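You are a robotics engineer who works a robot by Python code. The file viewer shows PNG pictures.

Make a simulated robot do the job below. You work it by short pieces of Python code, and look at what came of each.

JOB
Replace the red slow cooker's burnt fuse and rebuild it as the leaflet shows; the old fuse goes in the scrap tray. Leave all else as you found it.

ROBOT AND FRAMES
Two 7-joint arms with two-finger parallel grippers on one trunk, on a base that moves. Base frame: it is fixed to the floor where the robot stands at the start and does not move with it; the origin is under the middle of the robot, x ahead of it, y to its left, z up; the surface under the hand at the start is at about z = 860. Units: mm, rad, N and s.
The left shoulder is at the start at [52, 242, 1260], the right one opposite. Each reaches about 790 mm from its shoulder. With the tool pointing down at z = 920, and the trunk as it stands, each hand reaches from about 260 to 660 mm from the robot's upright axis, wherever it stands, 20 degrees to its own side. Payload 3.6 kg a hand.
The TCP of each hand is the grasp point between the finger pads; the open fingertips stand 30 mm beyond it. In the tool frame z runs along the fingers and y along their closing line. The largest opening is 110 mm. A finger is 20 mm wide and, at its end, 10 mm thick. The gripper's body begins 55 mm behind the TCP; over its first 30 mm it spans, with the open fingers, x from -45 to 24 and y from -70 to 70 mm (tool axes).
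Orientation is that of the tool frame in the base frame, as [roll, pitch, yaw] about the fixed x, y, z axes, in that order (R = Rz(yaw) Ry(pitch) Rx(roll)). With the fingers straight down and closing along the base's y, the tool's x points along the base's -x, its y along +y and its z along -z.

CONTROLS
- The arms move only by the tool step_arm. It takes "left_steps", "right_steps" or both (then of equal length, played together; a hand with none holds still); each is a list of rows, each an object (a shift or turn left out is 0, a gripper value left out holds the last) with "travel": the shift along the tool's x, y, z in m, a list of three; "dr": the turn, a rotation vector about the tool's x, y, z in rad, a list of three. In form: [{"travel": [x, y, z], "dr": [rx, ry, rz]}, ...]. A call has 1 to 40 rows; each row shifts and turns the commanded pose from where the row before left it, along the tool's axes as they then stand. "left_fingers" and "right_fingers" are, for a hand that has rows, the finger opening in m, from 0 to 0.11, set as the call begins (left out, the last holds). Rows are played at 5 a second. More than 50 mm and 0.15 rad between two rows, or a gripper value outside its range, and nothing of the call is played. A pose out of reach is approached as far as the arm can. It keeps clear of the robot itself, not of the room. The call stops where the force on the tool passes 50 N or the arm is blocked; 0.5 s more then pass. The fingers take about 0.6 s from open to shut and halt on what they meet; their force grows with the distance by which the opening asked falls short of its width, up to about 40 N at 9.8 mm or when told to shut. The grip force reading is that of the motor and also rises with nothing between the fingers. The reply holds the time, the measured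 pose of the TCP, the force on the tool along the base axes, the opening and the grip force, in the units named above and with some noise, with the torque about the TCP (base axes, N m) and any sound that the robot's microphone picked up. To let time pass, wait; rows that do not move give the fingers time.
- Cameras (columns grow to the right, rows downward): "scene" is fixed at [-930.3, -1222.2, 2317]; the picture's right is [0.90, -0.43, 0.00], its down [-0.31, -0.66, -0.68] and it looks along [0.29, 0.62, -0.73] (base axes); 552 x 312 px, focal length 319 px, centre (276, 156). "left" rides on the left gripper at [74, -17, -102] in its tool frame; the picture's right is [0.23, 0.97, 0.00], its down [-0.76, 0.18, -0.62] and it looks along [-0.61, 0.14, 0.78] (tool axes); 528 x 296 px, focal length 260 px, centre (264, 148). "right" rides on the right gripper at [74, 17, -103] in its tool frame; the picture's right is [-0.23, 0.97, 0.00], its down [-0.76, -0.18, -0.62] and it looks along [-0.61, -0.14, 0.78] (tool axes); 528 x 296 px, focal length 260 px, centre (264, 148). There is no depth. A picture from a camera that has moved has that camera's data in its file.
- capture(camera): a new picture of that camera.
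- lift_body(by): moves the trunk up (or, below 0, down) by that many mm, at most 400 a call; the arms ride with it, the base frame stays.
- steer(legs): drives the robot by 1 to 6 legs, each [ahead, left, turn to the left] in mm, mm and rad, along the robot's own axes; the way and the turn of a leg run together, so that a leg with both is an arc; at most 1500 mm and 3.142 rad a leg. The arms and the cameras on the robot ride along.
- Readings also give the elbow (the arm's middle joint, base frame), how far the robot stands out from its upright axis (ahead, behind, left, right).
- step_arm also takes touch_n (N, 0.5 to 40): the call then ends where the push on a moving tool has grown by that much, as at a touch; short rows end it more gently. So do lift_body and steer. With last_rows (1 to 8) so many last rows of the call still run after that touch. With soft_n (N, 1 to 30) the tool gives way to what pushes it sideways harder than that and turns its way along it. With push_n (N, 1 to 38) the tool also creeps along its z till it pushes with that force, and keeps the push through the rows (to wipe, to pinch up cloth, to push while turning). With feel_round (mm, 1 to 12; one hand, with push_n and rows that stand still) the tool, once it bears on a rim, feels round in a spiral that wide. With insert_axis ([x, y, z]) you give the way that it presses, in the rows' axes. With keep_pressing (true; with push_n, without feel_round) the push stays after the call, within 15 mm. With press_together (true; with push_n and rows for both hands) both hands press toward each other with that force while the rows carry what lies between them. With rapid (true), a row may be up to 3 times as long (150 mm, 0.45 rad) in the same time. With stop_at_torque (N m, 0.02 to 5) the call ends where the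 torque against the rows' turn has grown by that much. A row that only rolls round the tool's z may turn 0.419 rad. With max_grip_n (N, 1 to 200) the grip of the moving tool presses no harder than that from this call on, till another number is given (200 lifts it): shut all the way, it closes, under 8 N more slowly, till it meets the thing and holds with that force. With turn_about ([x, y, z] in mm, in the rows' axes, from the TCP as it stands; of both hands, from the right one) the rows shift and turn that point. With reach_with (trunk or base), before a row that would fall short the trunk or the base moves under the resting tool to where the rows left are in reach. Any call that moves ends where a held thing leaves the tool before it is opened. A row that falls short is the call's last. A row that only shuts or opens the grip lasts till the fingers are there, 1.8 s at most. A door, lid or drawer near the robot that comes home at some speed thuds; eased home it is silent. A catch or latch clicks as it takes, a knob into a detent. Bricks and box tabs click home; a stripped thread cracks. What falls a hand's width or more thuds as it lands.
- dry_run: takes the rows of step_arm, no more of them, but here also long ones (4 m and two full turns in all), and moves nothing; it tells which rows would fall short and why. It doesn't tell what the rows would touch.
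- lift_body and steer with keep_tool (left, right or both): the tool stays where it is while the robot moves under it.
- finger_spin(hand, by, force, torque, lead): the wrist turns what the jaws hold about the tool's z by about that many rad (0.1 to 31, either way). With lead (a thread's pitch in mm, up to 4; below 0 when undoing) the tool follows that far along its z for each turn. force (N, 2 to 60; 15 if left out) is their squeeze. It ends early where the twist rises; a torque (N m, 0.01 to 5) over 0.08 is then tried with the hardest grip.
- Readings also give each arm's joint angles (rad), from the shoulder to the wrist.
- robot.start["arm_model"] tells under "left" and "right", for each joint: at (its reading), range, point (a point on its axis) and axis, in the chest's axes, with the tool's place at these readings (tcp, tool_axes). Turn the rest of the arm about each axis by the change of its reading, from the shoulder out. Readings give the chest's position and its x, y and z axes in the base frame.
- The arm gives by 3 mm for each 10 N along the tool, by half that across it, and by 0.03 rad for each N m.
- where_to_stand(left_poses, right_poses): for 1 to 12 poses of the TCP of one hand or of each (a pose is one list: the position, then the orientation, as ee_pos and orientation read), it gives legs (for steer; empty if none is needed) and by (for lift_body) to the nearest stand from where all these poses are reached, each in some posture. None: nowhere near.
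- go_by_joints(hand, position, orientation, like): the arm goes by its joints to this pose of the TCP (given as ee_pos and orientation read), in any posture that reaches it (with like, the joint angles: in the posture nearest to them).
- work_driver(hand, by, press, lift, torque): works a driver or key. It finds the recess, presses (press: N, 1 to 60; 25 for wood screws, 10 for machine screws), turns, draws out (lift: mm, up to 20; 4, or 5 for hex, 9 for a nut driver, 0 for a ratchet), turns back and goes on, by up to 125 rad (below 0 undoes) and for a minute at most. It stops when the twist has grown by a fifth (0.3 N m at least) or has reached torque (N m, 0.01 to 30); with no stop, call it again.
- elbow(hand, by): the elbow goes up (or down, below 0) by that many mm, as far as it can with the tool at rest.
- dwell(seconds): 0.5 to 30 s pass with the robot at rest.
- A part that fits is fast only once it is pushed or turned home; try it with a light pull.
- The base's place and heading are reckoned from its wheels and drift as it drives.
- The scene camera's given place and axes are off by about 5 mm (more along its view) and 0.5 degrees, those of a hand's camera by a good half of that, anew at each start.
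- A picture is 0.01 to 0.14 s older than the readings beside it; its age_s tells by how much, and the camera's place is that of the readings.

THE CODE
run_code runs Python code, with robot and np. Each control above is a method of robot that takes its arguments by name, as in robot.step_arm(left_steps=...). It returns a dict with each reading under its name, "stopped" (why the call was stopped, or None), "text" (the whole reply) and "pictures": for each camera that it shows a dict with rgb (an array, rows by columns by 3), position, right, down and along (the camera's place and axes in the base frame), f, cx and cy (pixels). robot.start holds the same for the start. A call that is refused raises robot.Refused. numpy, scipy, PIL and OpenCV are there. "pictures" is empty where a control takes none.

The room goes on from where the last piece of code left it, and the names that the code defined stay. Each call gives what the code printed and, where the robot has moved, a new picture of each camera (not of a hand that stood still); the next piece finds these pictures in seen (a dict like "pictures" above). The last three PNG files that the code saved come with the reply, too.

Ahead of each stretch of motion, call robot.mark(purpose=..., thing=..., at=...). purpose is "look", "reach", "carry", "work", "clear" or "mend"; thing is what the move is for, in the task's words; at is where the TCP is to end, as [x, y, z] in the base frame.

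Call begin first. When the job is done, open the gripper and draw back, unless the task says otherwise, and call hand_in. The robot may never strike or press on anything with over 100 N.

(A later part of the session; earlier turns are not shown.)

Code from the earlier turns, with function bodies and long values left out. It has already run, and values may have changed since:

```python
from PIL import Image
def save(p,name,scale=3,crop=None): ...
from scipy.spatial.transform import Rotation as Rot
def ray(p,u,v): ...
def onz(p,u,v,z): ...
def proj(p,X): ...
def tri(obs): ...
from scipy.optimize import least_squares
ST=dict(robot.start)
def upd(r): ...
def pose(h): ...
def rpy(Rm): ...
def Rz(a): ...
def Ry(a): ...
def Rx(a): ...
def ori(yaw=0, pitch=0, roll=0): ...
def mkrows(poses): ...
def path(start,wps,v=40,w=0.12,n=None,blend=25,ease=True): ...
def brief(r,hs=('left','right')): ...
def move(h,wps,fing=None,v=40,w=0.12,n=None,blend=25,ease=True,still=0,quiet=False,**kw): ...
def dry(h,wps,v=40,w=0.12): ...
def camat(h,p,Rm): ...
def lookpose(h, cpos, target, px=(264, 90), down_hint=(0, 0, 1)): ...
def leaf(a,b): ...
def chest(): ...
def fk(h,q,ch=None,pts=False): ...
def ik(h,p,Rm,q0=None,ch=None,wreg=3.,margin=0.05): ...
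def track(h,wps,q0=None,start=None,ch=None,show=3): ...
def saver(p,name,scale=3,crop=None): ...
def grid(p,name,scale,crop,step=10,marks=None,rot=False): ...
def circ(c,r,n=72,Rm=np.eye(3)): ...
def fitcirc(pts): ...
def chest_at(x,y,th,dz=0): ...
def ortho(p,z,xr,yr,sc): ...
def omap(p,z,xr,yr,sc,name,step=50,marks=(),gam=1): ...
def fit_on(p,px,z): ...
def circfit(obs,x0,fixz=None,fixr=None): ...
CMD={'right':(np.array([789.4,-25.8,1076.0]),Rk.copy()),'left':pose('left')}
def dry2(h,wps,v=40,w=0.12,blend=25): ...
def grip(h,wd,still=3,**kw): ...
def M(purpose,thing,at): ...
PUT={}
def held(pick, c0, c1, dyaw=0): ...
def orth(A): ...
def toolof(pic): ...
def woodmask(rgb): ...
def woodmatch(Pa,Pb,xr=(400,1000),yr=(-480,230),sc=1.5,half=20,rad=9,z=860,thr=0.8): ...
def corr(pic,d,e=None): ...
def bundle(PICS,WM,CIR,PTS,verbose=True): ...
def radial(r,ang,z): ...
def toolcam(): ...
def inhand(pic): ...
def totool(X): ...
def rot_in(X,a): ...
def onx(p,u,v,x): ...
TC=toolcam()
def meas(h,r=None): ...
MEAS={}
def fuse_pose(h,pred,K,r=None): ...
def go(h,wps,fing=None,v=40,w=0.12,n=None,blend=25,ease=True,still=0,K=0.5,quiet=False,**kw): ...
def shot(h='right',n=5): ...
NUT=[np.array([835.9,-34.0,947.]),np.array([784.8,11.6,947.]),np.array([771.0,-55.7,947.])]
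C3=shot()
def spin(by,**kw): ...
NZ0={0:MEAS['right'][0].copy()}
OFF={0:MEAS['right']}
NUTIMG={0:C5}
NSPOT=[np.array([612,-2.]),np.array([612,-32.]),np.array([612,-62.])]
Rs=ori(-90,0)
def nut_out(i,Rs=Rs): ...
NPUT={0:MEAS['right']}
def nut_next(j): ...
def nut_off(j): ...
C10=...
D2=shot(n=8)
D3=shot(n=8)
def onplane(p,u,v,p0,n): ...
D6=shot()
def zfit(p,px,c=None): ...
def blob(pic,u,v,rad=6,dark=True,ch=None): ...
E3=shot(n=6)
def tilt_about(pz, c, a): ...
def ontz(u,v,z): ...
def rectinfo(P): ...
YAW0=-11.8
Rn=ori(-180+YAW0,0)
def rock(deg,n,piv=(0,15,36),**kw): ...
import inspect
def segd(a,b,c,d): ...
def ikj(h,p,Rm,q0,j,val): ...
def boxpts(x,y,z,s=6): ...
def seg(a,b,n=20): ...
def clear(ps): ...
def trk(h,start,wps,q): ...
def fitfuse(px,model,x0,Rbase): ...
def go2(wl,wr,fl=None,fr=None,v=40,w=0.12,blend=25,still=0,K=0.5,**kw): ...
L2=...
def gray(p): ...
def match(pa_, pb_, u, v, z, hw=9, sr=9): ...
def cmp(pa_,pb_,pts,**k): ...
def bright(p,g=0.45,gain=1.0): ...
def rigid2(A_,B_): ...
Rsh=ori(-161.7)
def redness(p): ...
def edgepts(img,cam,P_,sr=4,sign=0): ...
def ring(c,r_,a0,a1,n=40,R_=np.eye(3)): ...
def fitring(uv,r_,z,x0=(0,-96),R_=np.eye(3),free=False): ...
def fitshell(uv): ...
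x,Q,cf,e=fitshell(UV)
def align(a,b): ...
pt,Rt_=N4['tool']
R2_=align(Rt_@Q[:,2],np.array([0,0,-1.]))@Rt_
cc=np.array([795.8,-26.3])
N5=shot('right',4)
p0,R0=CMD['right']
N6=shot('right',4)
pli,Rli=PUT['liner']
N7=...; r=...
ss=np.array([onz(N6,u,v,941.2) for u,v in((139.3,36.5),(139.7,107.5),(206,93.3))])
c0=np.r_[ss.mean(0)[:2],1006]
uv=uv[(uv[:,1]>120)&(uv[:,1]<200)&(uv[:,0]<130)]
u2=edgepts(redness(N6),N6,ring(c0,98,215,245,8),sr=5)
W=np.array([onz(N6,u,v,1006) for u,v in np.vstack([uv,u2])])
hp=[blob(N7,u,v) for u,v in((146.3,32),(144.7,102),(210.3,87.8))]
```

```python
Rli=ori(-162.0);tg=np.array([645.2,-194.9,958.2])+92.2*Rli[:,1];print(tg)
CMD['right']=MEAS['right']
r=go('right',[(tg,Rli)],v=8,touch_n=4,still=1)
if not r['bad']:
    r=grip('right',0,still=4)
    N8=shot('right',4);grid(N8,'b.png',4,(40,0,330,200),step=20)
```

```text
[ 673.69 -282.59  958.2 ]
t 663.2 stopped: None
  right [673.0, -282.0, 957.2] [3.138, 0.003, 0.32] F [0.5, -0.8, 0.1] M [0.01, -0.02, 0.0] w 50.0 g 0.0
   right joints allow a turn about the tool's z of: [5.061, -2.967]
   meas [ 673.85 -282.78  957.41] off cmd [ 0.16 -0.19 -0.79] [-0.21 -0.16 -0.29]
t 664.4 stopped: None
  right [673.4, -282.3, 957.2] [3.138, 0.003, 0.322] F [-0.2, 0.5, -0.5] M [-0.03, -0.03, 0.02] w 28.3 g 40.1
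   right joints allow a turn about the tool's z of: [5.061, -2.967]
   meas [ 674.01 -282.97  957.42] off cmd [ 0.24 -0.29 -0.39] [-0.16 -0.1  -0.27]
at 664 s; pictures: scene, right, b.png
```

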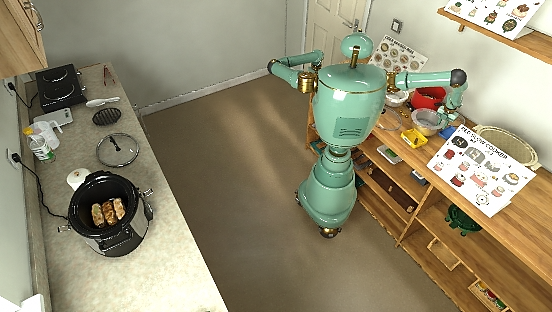

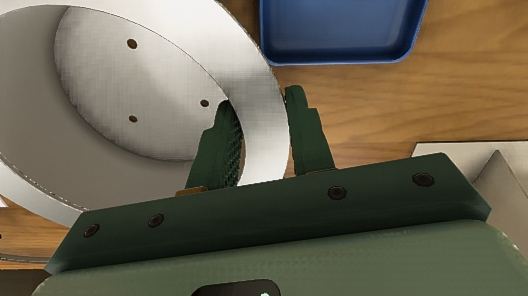

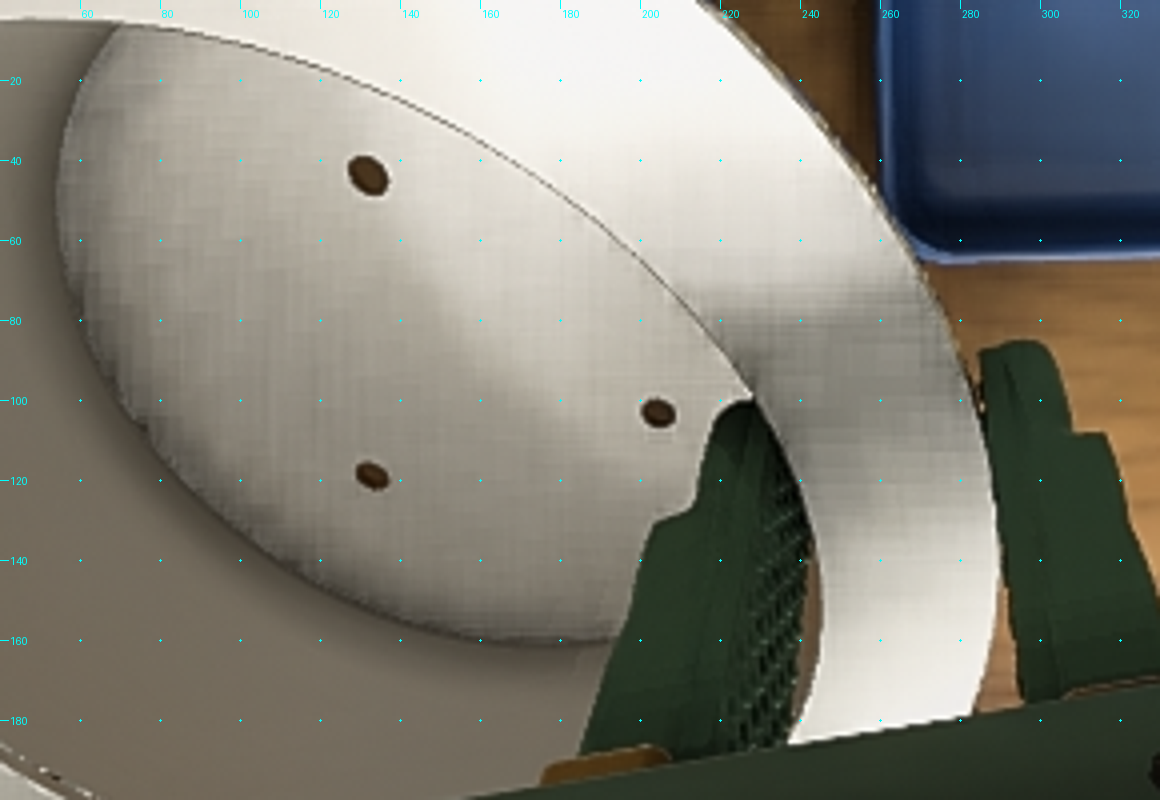

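```python
p0,R0=CMD['right']
AXN=np.array([795.9,-27.6]);R1_=Rn@Rx(1.0)
tg=np.r_[AXN,1046]+92.2*Rn[:,1]+1.0*Rn[:,1]*-1.3;print(tg)
M('carry','liner onto the studs',tg-[0,0,20])
r=go('right',[(p0+[-2,-1,14],R0)],v=7,quiet=True);print(r['right_contact_force'],r['right_moment'],r['right_grip_width'])
if not r['bad']:
    wps=[(p0+[-6,-4,40],R0),(p0+[-6,-4,140],R0),(p0+[15,25,176],ori(-166,0,0.5)),(np.r_[tg[:2],1134],R1_),(np.r_[tg[:2],1070],R1_)]
    r=go('right',wps,v=26,w=0.08,blend=12,K=0.7,quiet=True)
    if not r['bad']:
        r=go('right',[(tg,R1_)],v=9,still=2)
        N9=shot('right',5);grid(N9,'b.png',8,(110,25,230,135),step=10)
```

```text
[ 777.31 -116.58 1046.  ]
[0.1, -1.3, -3.8] [-0.33, -0.14, 0.01] 28.3
t 671.2 stopped: None
  right [776.8, -118.3, 1046.4] [-3.124, 0.002, -0.204] F [-0.1, -0.2, -4.4] M [-0.36, 0.07, -0.02] w 28.3 g 40.4
   right joints allow a turn about the tool's z of: [3.665, -3.491]
   meas [ 777.47 -118.16 1047.1 ] off cmd [ 0.16 -1.58  1.1 ] [ 0.07 -0.11 -0.1 ]
at 671 s; pictures: scene, right, b.png
```

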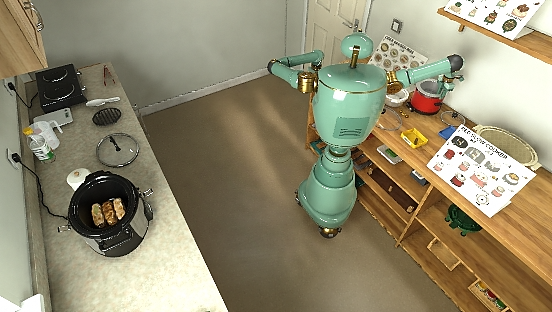

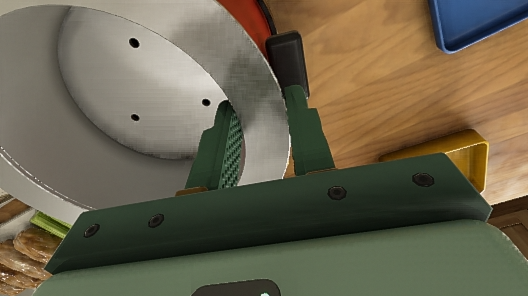

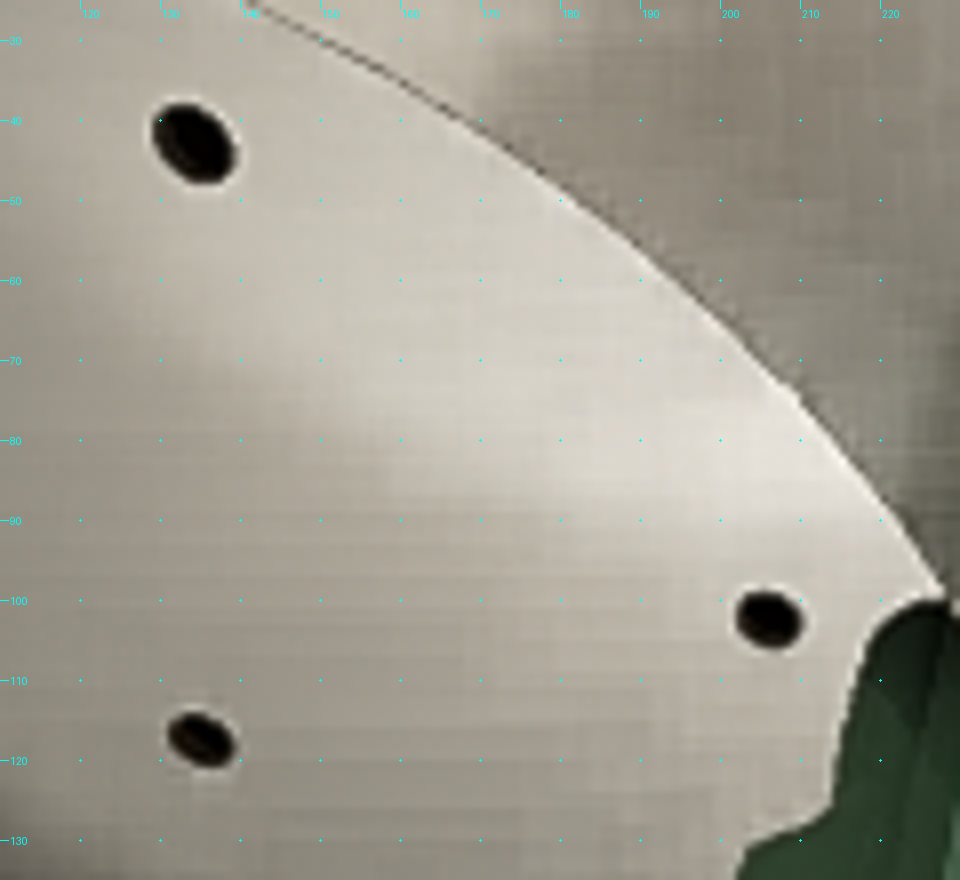

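```python
o=cmp(N6,N9,[(289,34,976),(428,15,877),(290,62,978)],hw=8)
o=cmp(D3,N9,[(296,40,976),(445,45,877),(480,135,896)],hw=8)
# liner pose in hand: rotate about the grip point
H0=np.array([ontz(*blob(N8,u,v),957.42-862.7) for u,v in((132,43.5),(133,118.7),(204.3,103))]);print(H0,H0.mean(0),np.linalg.norm(H0-H0.mean(0),axis=1))
GL=np.array([0,0,20.])
def fitliner(pic,guess):
    px=[blob(pic,u,v) for u,v in guess]
    def f(x):
        W=GL+(H0-GL)@(Rx(x[0])@Ry(x[1])@Rz(x[2])).T+[0,0,x[3]]
        return np.r_[np.array([proj(TC,w)-np.array(u) for w,u in zip(W,px)]).ravel(),0.3*x[2],0.5*x[3]]
    s=least_squares(f,[0,0,0,0]);x=s.x;Q=Rx(x[0])@Ry(x[1])@Rz(x[2]);return x,Q,GL+(H0-GL)@Q.T+[0,0,x[3]],np.abs(s.fun).max()
x,QL,HL,e=fitliner(N9,((134,43),(135,117.5),(206,102.4)));print(x,e)
pt,Rt_=N9['tool'];HW=pt+HL@Rt_.T;print('holes',HW,HW.mean(0),'axis',np.degrees(Rt_@QL[:,2]));print('studs',ss,ss.mean(0))
grid(N9,'a.png',3,(0,0,528,296),step=20);grid(bright(N9,0.6,5),'b.png',12,(120,30,215,125),step=10,marks=[s_ for s_ in ss])
```

```text
(289, 34, 976) [ 795.2  -148.02] shift [-0.44 -0.19] 0.97
   (428, 15, 877) [ 726.18 -276.39] shift [9.57 1.63] 0.95
   (290, 62, 978) [ 777.69 -141.67] shift [ 4.16 -1.26] 0.95
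   (296, 40, 976) [ 793.97 -148.48] shift [ 1.41 -1.05] 0.99
   (445, 45, 877) [ 692.46 -287.39] shift [0.61 0.71] 0.99
   (480, 135, 896) [ 567.5  -314.23] shift [1.68 0.9 ] 0.94
[[  39.96  -92.13   94.72]
 [ -20.22 -126.87   94.72]
 [ -20.08  -57.24   94.72]] [ -0.11 -92.08  94.72] [40.07 40.18 40.16]
[-0.9   0.13 -0.05  0.09] 0.12257724117719704
holes [[835.3  -35.4  952.58]
 [783.38  10.77 952.67]
 [769.47 -57.46 952.46]] [796.05 -27.36 952.57] axis [  0.05   0.17 -57.3 ]
studs [[835.46 -35.58 941.2 ]
 [784.05   9.81 941.2 ]
 [769.6  -57.07 941.2 ]] [796.37 -27.61 941.2 ]
at 671 s; pictures: a.png, b.png
```

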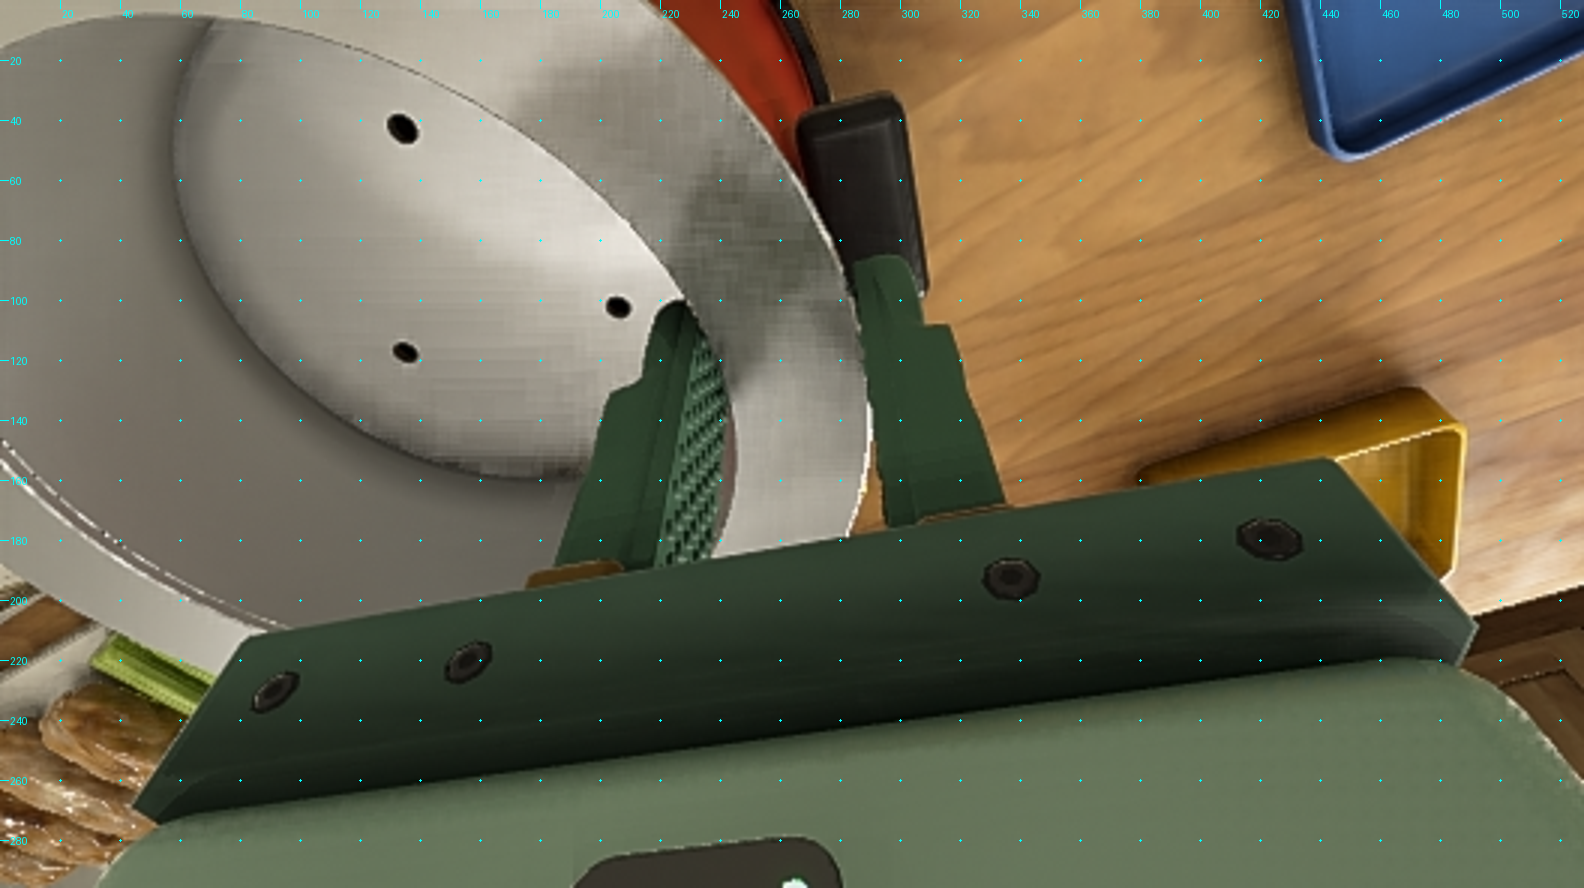

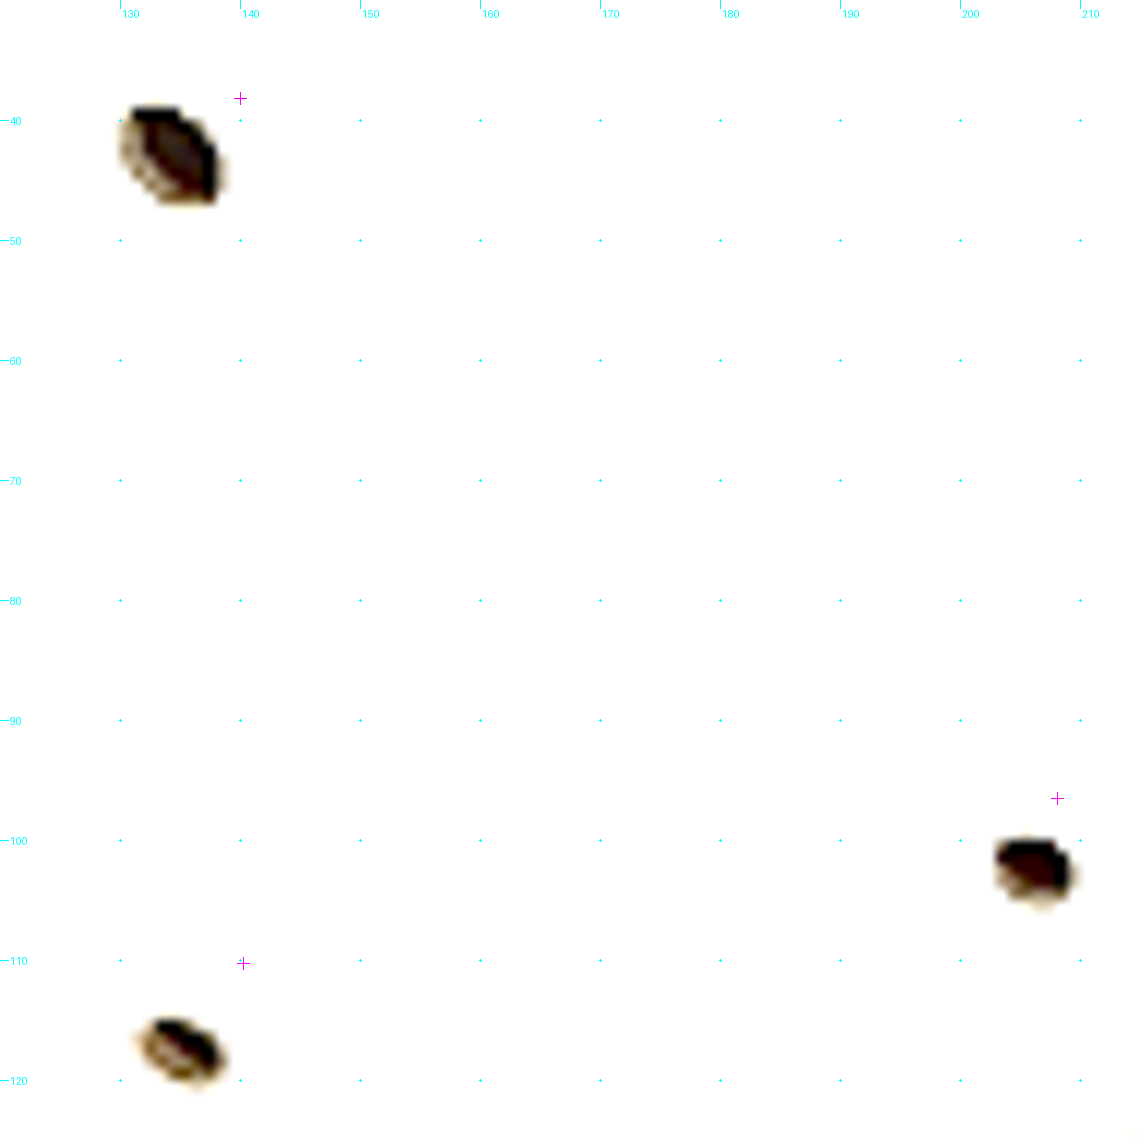

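```python
p0,R0=MEAS['right'];CMD['right']=MEAS['right']
tg=np.array([p0[0]+0.2,p0[1]-0.2,1022.5])
r=go('right',[(tg,R0)],v=2.5,blend=0,ease=False,touch_n=5)
N10=shot('right',4);grid(N10,'b.png',4,(40,0,330,200),step=20)
```

```text
t 673.9 stopped: stopped in row 10 (right hand): the force on the tool changed by as much as was asked; the commanded pose now lies on the row's line, as far along as the tool got
  right [779.1, -118.3, 1024.8] [-3.122, 0.002, -0.206] F [0.0, -0.2, -3.6] M [-0.29, 0.06, -0.02] w 28.3 g 40.1
   right joints allow a turn about the tool's z of: [3.665, -3.491] | stopped in row 10 (right hand): the force on the tool changed by as much as was asked; the commanded pose now lies on the row's line, as far along as the tool got
   meas [ 778.32 -117.93 1025.1 ] off cmd [0.64 0.43 2.6 ] [ 0.02 -0.01  0.09]
at 674 s; pictures: scene, right, b.png
```

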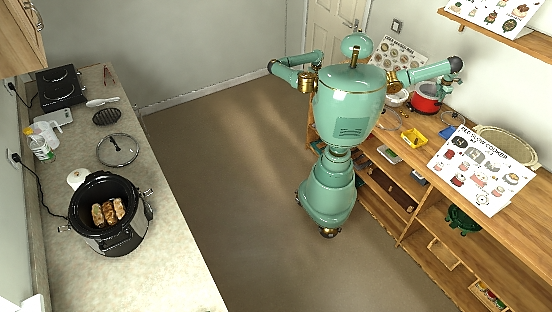

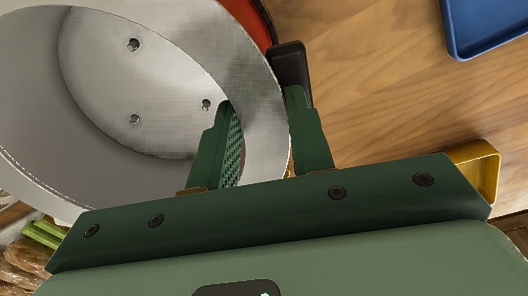

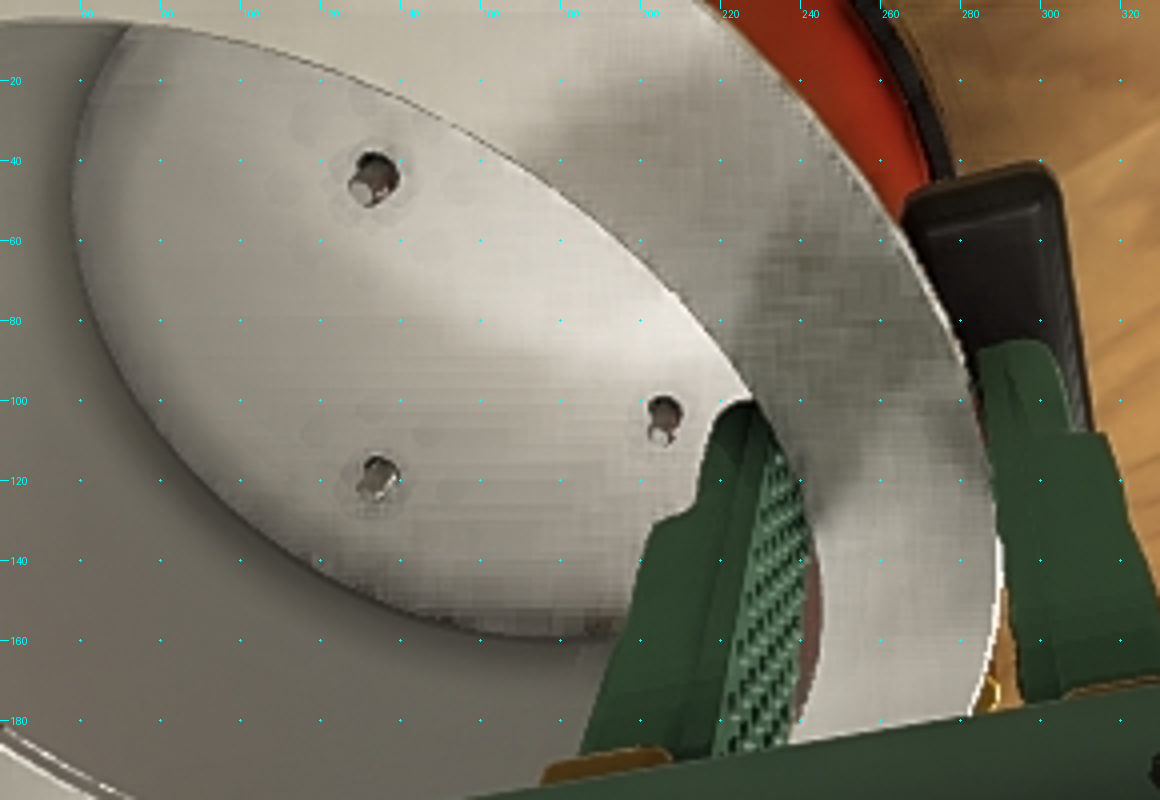

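```python
p0,R0=CMD['right']
r=go('right',[(p0+[0,0,-1.6],R0)],n=1,still=1,quiet=True);print(r['right_contact_force'],r['right_moment'],MEAS['right'][0])
p0,R0=CMD['right']
M('clear','liner',p0+[0,0,42])
r=grip('right',48,still=3,quiet=True)
r=go('right',[(p0+[0,0,42],R0)],v=20,quiet=True,K=0.7)
O1=shot('right',5);grid(O1,'a.png',3,(0,0,528,296),step=20)
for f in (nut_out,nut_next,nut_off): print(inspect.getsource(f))
print(NPUT,NUT,NSPOT)
for n_ in ('C1','C2','C3','C4','C5','C6','C7','C8','C9','C10'): print(n_,globals()[n_]['tool'][0],np.degrees(Rot.from_matrix(Rn.T@globals()[n_]['tool'][1]).as_rotvec()))
print(ST['right_joint angles'],ST['right_elbow'])
```

```text
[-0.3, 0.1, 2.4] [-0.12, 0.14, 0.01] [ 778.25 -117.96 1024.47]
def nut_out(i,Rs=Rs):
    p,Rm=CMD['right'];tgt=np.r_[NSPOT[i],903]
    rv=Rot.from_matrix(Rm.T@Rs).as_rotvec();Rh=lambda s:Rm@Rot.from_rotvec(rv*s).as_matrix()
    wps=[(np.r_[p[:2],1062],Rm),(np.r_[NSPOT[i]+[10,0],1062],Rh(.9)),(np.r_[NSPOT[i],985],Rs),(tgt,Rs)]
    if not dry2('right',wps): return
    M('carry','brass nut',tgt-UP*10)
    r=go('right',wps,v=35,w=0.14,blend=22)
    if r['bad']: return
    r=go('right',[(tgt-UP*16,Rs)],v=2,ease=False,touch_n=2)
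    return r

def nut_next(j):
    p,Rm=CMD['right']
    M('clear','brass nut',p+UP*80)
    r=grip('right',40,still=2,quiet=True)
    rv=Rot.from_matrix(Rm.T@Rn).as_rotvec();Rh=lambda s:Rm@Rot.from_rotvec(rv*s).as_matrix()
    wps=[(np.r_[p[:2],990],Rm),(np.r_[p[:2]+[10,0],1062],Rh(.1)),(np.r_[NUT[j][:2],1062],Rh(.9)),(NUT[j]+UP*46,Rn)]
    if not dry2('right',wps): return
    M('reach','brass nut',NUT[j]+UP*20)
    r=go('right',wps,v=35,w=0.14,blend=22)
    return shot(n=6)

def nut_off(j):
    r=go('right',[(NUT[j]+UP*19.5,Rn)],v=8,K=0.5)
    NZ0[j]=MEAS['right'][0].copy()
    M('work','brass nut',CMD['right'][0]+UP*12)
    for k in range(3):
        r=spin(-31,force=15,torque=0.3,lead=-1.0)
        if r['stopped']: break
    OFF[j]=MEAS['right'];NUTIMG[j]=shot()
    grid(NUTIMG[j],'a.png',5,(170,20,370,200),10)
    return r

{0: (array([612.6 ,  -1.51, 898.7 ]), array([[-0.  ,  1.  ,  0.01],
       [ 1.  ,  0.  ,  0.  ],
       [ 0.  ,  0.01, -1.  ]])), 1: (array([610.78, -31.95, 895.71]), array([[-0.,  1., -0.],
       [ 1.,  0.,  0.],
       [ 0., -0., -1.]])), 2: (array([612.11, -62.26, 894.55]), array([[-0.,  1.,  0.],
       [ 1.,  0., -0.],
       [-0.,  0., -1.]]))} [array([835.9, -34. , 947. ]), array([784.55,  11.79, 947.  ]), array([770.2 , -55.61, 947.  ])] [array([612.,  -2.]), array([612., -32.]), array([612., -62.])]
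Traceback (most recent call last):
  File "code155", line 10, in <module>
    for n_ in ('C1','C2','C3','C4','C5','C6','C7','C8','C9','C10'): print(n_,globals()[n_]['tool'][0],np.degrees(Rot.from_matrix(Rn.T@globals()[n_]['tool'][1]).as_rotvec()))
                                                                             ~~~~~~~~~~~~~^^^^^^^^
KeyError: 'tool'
at 677 s; pictures: scene, right, a.png
```

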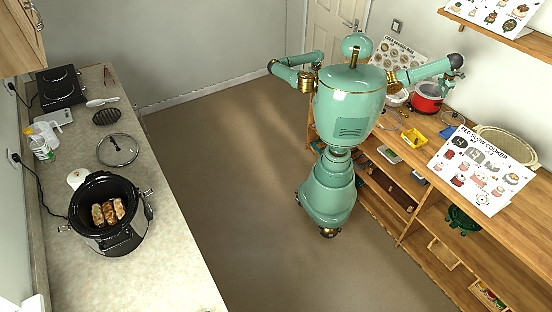

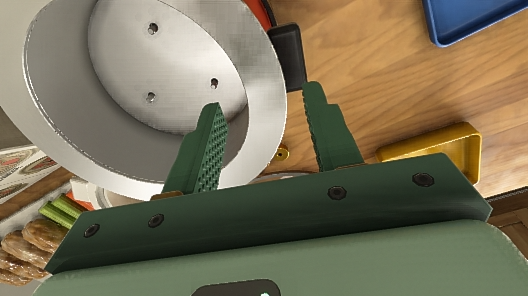

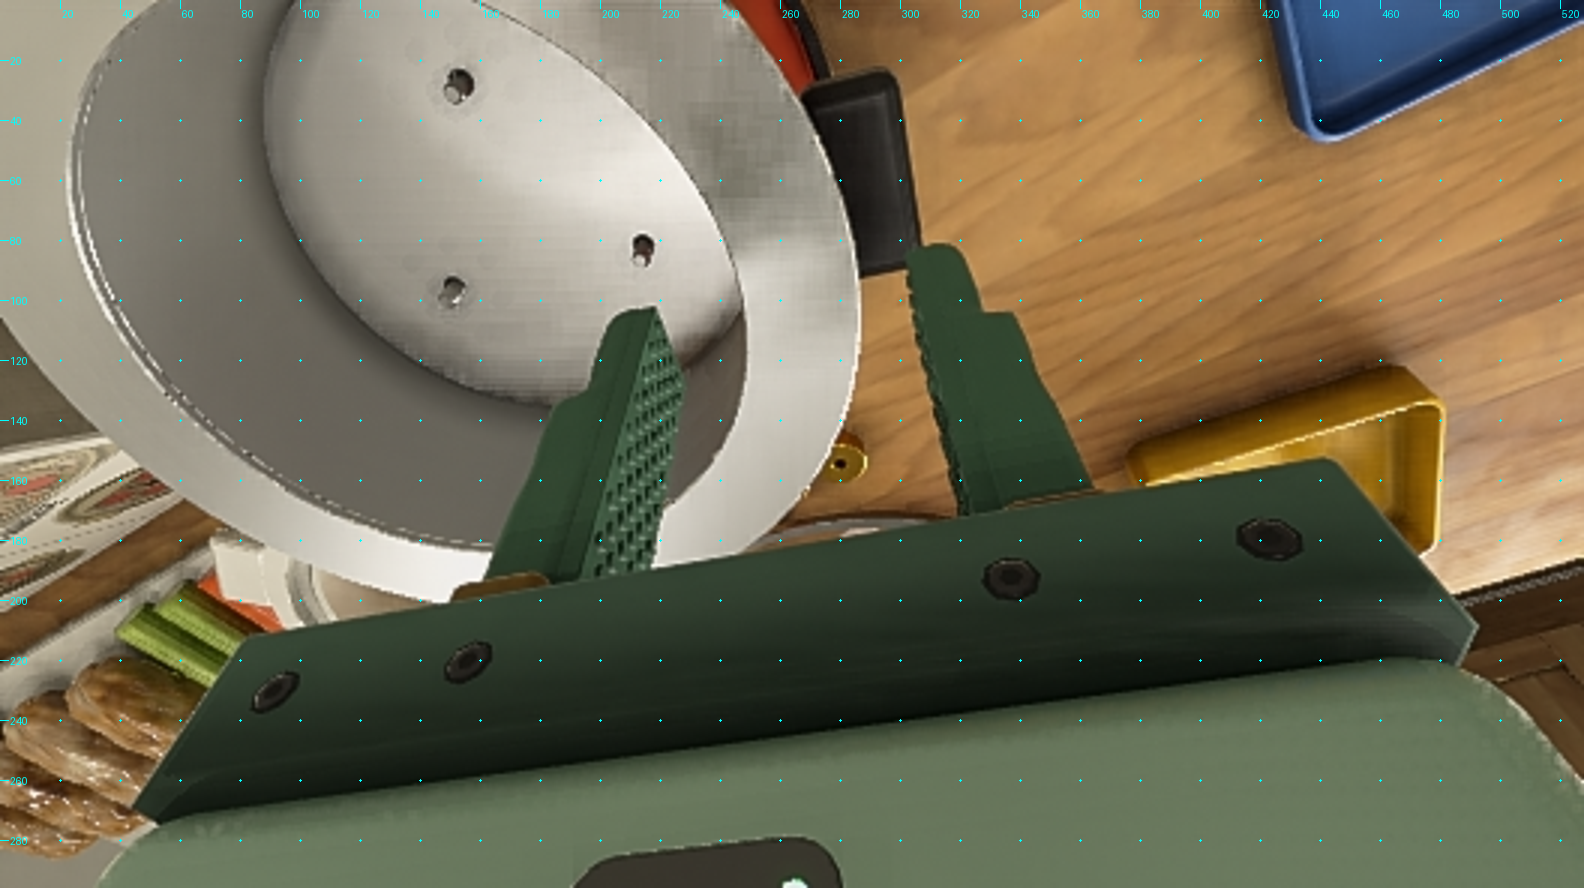

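```python
for n_ in ('C1','C2','C3','C4','C5','C6','C7','C8','C9','C10'):
    q=globals()[n_]
    if 'tool' in q: print(n_,q['tool'][0],np.degrees(Rot.from_matrix(Rn.T@q['tool'][1]).as_rotvec()))
    else: print(n_,'cam',q['position'])
print('OFF',{k:(v_[0],round(np.degrees(np.arctan2(-v_[1][1,0],-v_[1][0,0])))) for k,v_ in OFF.items()},NZ0)
print(ST['right_joint angles'],ST['right_elbow'])
ims=[np.asarray(q['rgb']).astype(np.uint8)[60:180,200:330] for q in (NUTIMG[0],NUTIMG[1],NUTIMG[2],C3)]
Image.fromarray(np.hstack(ims)).resize((130*4*3,120*3),Image.BICUBIC).save('a.png')
grid(C10,'b.png',3,(0,0,528,296),step=20)
grid(O1,'c.png',9,(130,10,240,115),step=10)
for u,v in ((413.5,97.7),(445.3,98.3),(386.5,94)): print(onz(L2,u,v,876))
```

```text
C1 cam [ 874.81  -55.12 1180.8 ]
C2 [836.69 -33.8  994.77] [-0.1   0.07  0.17]
C3 [835.56 -34.67 967.7 ] [-0.08  0.06  0.23]
C4 [837.4  -34.01 971.11] [ -1.33  -0.   179.49]
C5 [836.04 -33.61 980.53] [ -1.53   0.04 177.61]
C6 [612.6   -1.51 898.7 ] [  -0.29    0.5  -101.81]
C7 [783.49  10.4  993.73] [-0.   -0.31  0.12]
C8 [610.78 -31.95 895.71] [   0.1     0.03 -101.89]
C9 [770.55 -56.15 992.46] [-0.21 -0.09  0.2 ]
C10 [612.11 -62.26 894.55] [  -0.1    -0.02 -101.97]
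OFF {0: (array([836.04, -33.61, 980.53]), -9), 1: (array([785.97,  12.79, 976.29]), -1), 2: (array([770.21, -55.53, 975.02]), -2)} {0: array([835.56, -34.67, 967.7 ]), 1: array([786.07,  11.57, 966.29]), 2: array([770.57, -56.07, 965.82])}
[0.321, 2.103, -0.965, 1.578, -1.225, 1.124, 0.511] [560.0, -246.7, 1403.7]
[610.84 -29.58 876.  ]
[612.69 -61.02 876.  ]
[612.58  -1.75 876.  ]
at 677 s; pictures: a.png, b.png, c.png
```

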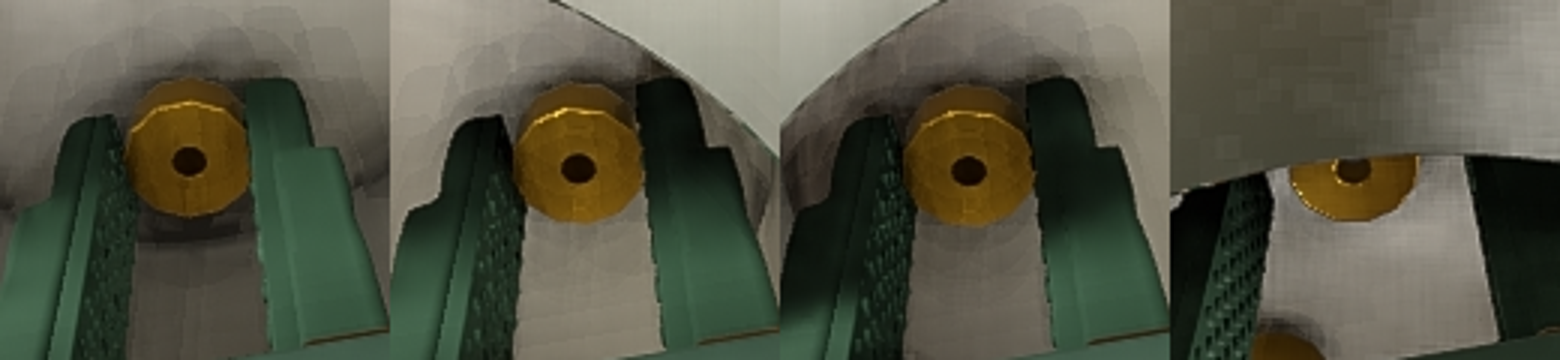

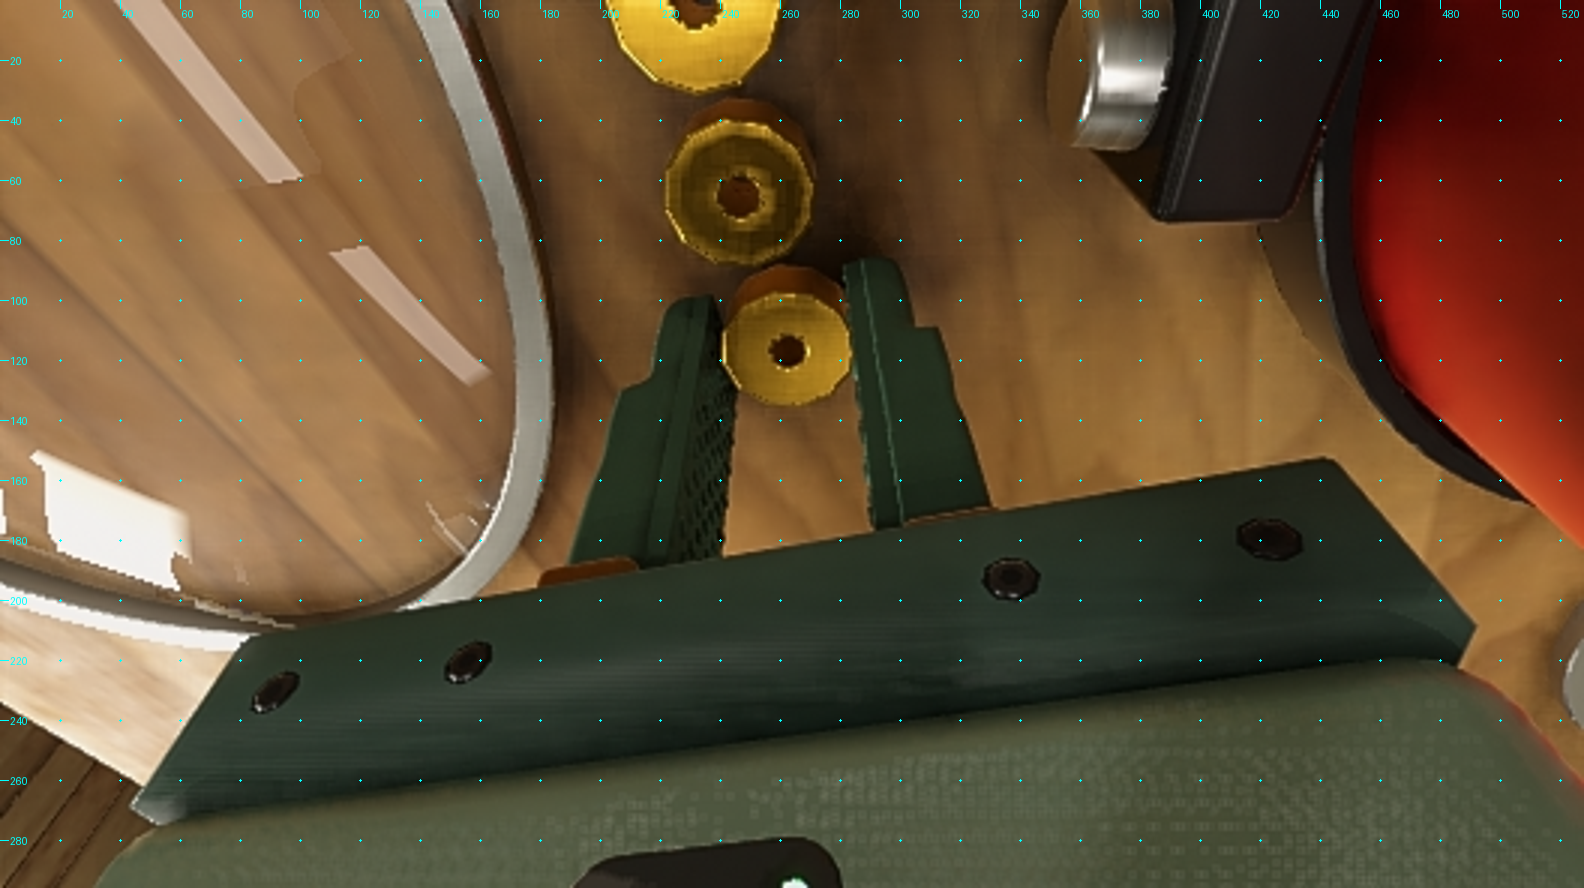

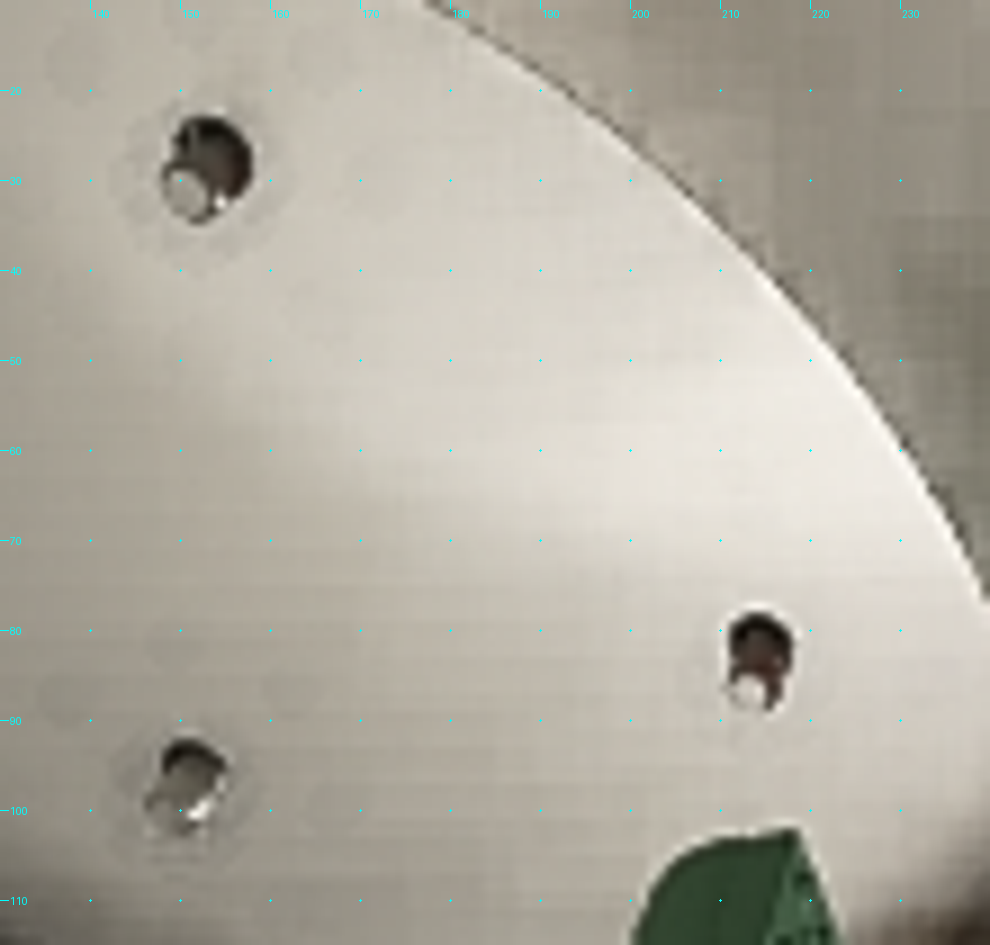

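```python
STUD=np.array([onz(O1,u,v,941.2) for u,v in((150.7,31.2),(148.5,99.3),(213,86.7))]);print(STUD,STUD.mean(0),[np.linalg.norm(STUD[i]-STUD[i-1]) for i in range(3)])
NP={2:np.array([612.4,-61.5]),1:np.array([610.8,-30.5]),0:np.array([612.6,-1.6])}
def rslerp(Ra,Rb,s): return Ra@Rot.from_rotvec(Rot.from_matrix(Ra.T@Rb).as_rotvec()*s).as_matrix()
def yawof(Rm): 
    y=np.degrees(np.arctan2(-Rm[1,0],-Rm[0,0]));return y-360 if y>40 else y
p0,R0=CMD['right'];y0=yawof(R0);print(y0)
wps=[(np.r_[NP[2]+[14,-4],1062],ori(y0+0.9*(-90-y0))),(np.r_[NP[2],985],Rs),(np.r_[NP[2],918],Rs)]
if dry2('right',wps,v=35,w=0.14,blend=22):
    M('reach','brass nut',np.r_[NP[2],895])
    r=go('right',wps,fing=40,v=35,w=0.14,blend=22,K=0.7,still=2)
    O2=shot('right',4);grid(O2,'a.png',6,(190,0,340,140),step=10,marks=[np.r_[NP[2],876]])
```

```text
[[834.14 -36.67 941.2 ]
 [784.09   8.69 941.2 ]
 [768.75 -57.83 941.2 ]] [795.66 -28.6  941.2 ] [np.float64(68.72610616322974), np.float64(67.5446425164752), np.float64(68.26480425591383)]
-191.82276073491
t 681.0 stopped: None
  right [612.8, -62.9, 914.8] [3.141, 0.0, 1.568] F [0.9, 0.2, 0.2] M [-0.02, 0.03, 0.0] w 40.3 g 0.0
   right joints allow a turn about the tool's z of: [3.316, -4.363]
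   meas [613.48 -62.88 915.03] off cmd [ 1.08 -1.38 -2.97] [-0.1   0.04  0.09]
at 681 s; pictures: scene, right, a.png
```

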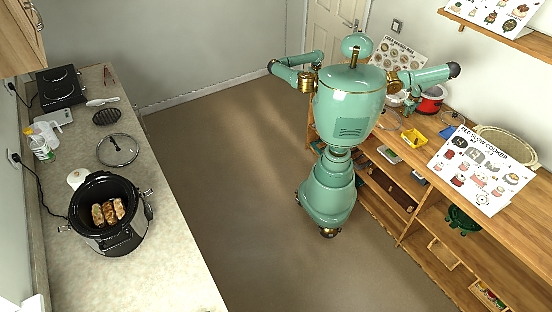

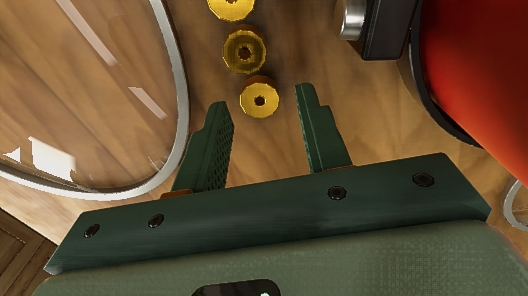

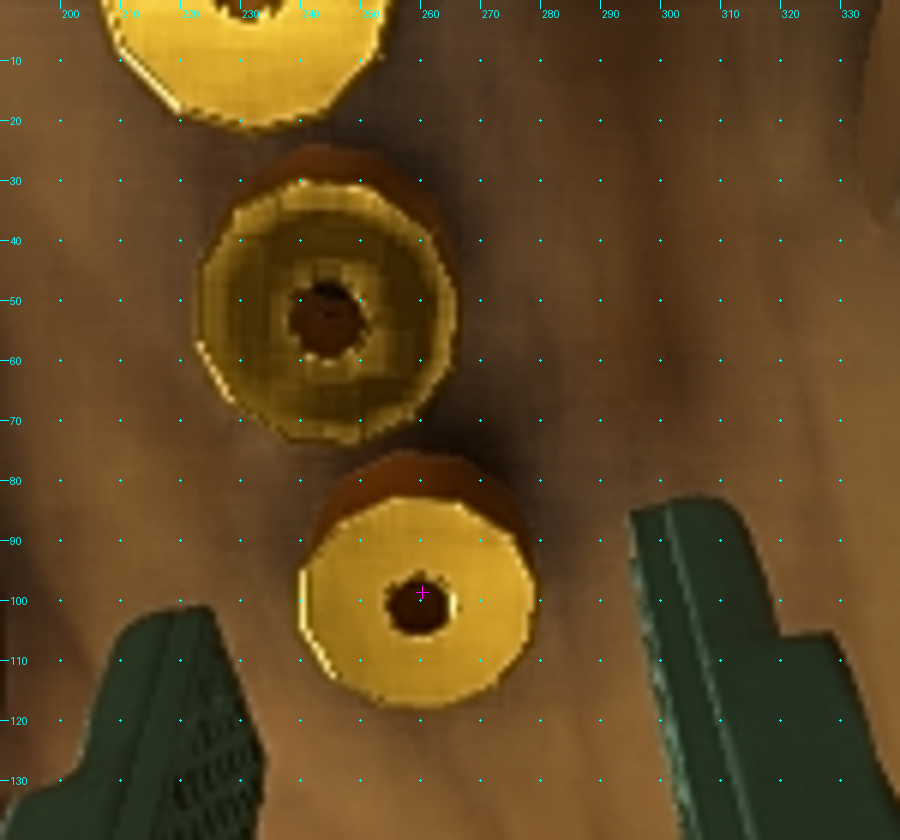

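```python
print('ref',ontz(262.3,116.7,18.55),[ (ontz(u,v,z)) for u,v,z in((263,113.7,22.7),(262.5,116.2,19.7))])
def nut_grip(pic,u,v):
    uv=blob(pic,u,v,rad=7);X=onz(pic,*uv,876);print('nut at',uv,X)
    CMD['right']=MEAS['right'];tg=np.r_[X[:2],895]
    r=go('right',[(tg+[0,0,8],Rs),(tg,Rs)],v=5,blend=3,still=2)
    q=shot('right',3);uv=blob(q,262,116,rad=8);print('in tool',uv,ontz(*uv,MEAS['right'][0][2]-876))
    return q,ontz(*uv,MEAS['right'][0][2]-876)
q,off=nut_grip(O2,259.7,101)
grid(q,'a.png',6,(190,20,340,160),step=10)
```

```text
ref [ 0.51 -0.07 18.55] [array([-0.07,  0.19, 22.7 ]), array([ 0.13, -0.05, 19.7 ])]
nut at (np.float64(259.6754818612499), np.float64(101.12037770134339)) [611.51 -62.98 876.  ]
t 682.7 stopped: None
  right [610.6, -61.2, 895.9] [3.141, 0.0, 1.568] F [-0.1, 0.4, 0.1] M [0.02, 0.0, 0.0] w 40.3 g 0.0
   right joints allow a turn about the tool's z of: [3.142, -4.363]
   meas [611.39 -61.7  896.19] off cmd [-0.12  1.28  1.19] [-0.11  0.03  0.1 ]
in tool (np.float64(264.4338353114675), np.float64(116.26499198820211)) [-0.46  0.95 20.19]
at 683 s; pictures: scene, right, a.png
```

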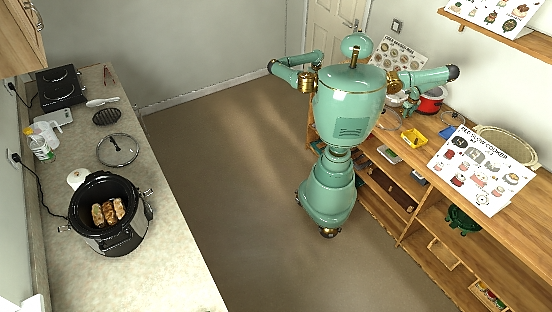

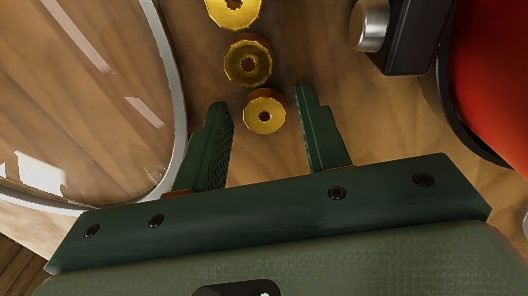

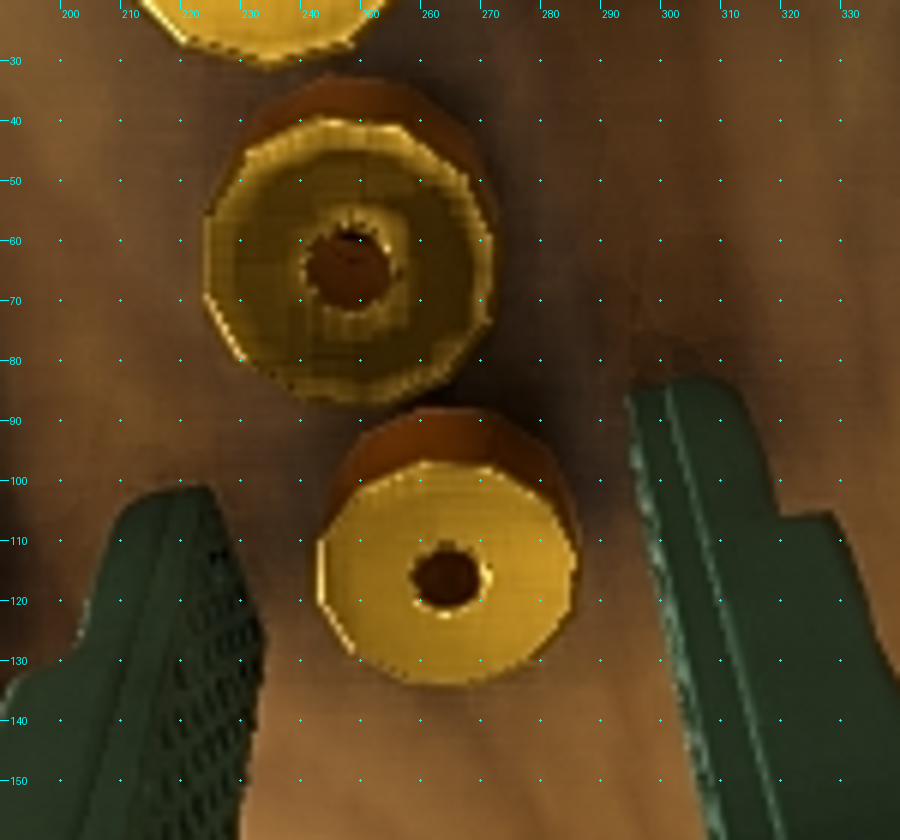

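```python
def nut_take(off,j):
    p0,R0=MEAS['right'];CMD['right']=MEAS['right']
    tg=p0+R0@np.array([off[0]-0.2,off[1],0]);tg[2]=895.3
    r=go('right',[(tg,Rs)],n=1,fing=0,still=6,max_grip_n=20,quiet=True);print('grip',r['right_grip_width'],r['right_grip_force'],MEAS['right'][0])
    zt=MEAS['right'][0][2]-876
    if not 22<r['right_grip_width']<27: return None,None
    p0=CMD['right'][0];S_=STUD0[j]
    wps=[(np.r_[p0[:2],1000],Rs),(np.r_[p0[:2]+[12,0],1064],Rs),(np.r_[S_[:2]+[-10,0],1064],Rs),(np.r_[S_[:2],1040],Rs),(np.r_[S_[:2],1006],Rs)]
    if not dry2('right',wps,v=35,blend=20): return None,None
    M('carry','brass nut onto its stud',np.r_[S_[:2],971])
    r=go('right',wps,v=35,blend=20,K=0.7,still=2)
    q=shot('right',5);uv=blob(q,262,116,rad=8);print('nut in tool',uv,ontz(*uv,zt))
    return q,ontz(*uv,zt)
STUD0=np.array([radial(40,YAW0+a,941.2) for a in (0,120,240)])+[-0.4,-1.3,0];print(STUD0)
O3,nin=nut_take(off,0)
if O3 is not None:
    grid(O3,'a.png',3,(0,0,528,296),step=20,marks=list(STUD0));grid(O3,'b.png',10,(225,55,305,145),step=5,marks=list(STUD0))
```

```text
[[835.15 -34.38 941.2 ]
 [783.51  11.8  941.2 ]
 [769.34 -56.02 941.2 ]]
grip 25.0 17.0 [612.12 -61.85 895.9 ]
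t 687.5 stopped: None
  right [834.6, -35.1, 1008.7] [-3.139, -0.005, 1.571] F [-0.5, -0.5, -0.9] M [-0.01, 0.05, -0.02] w 25.0 g 17.8
   right joints allow a turn about the tool's z of: [4.189, -1.745]
   meas [ 835.09  -35.95 1008.19] off cmd [-0.06 -1.57  2.19] [0.17 0.25 0.03]
nut in tool (np.float64(262.8155517108804), np.float64(116.09457900807381)) [ 0.04  0.11 19.9 ]
at 688 s; pictures: scene, right, a.png, b.png
```

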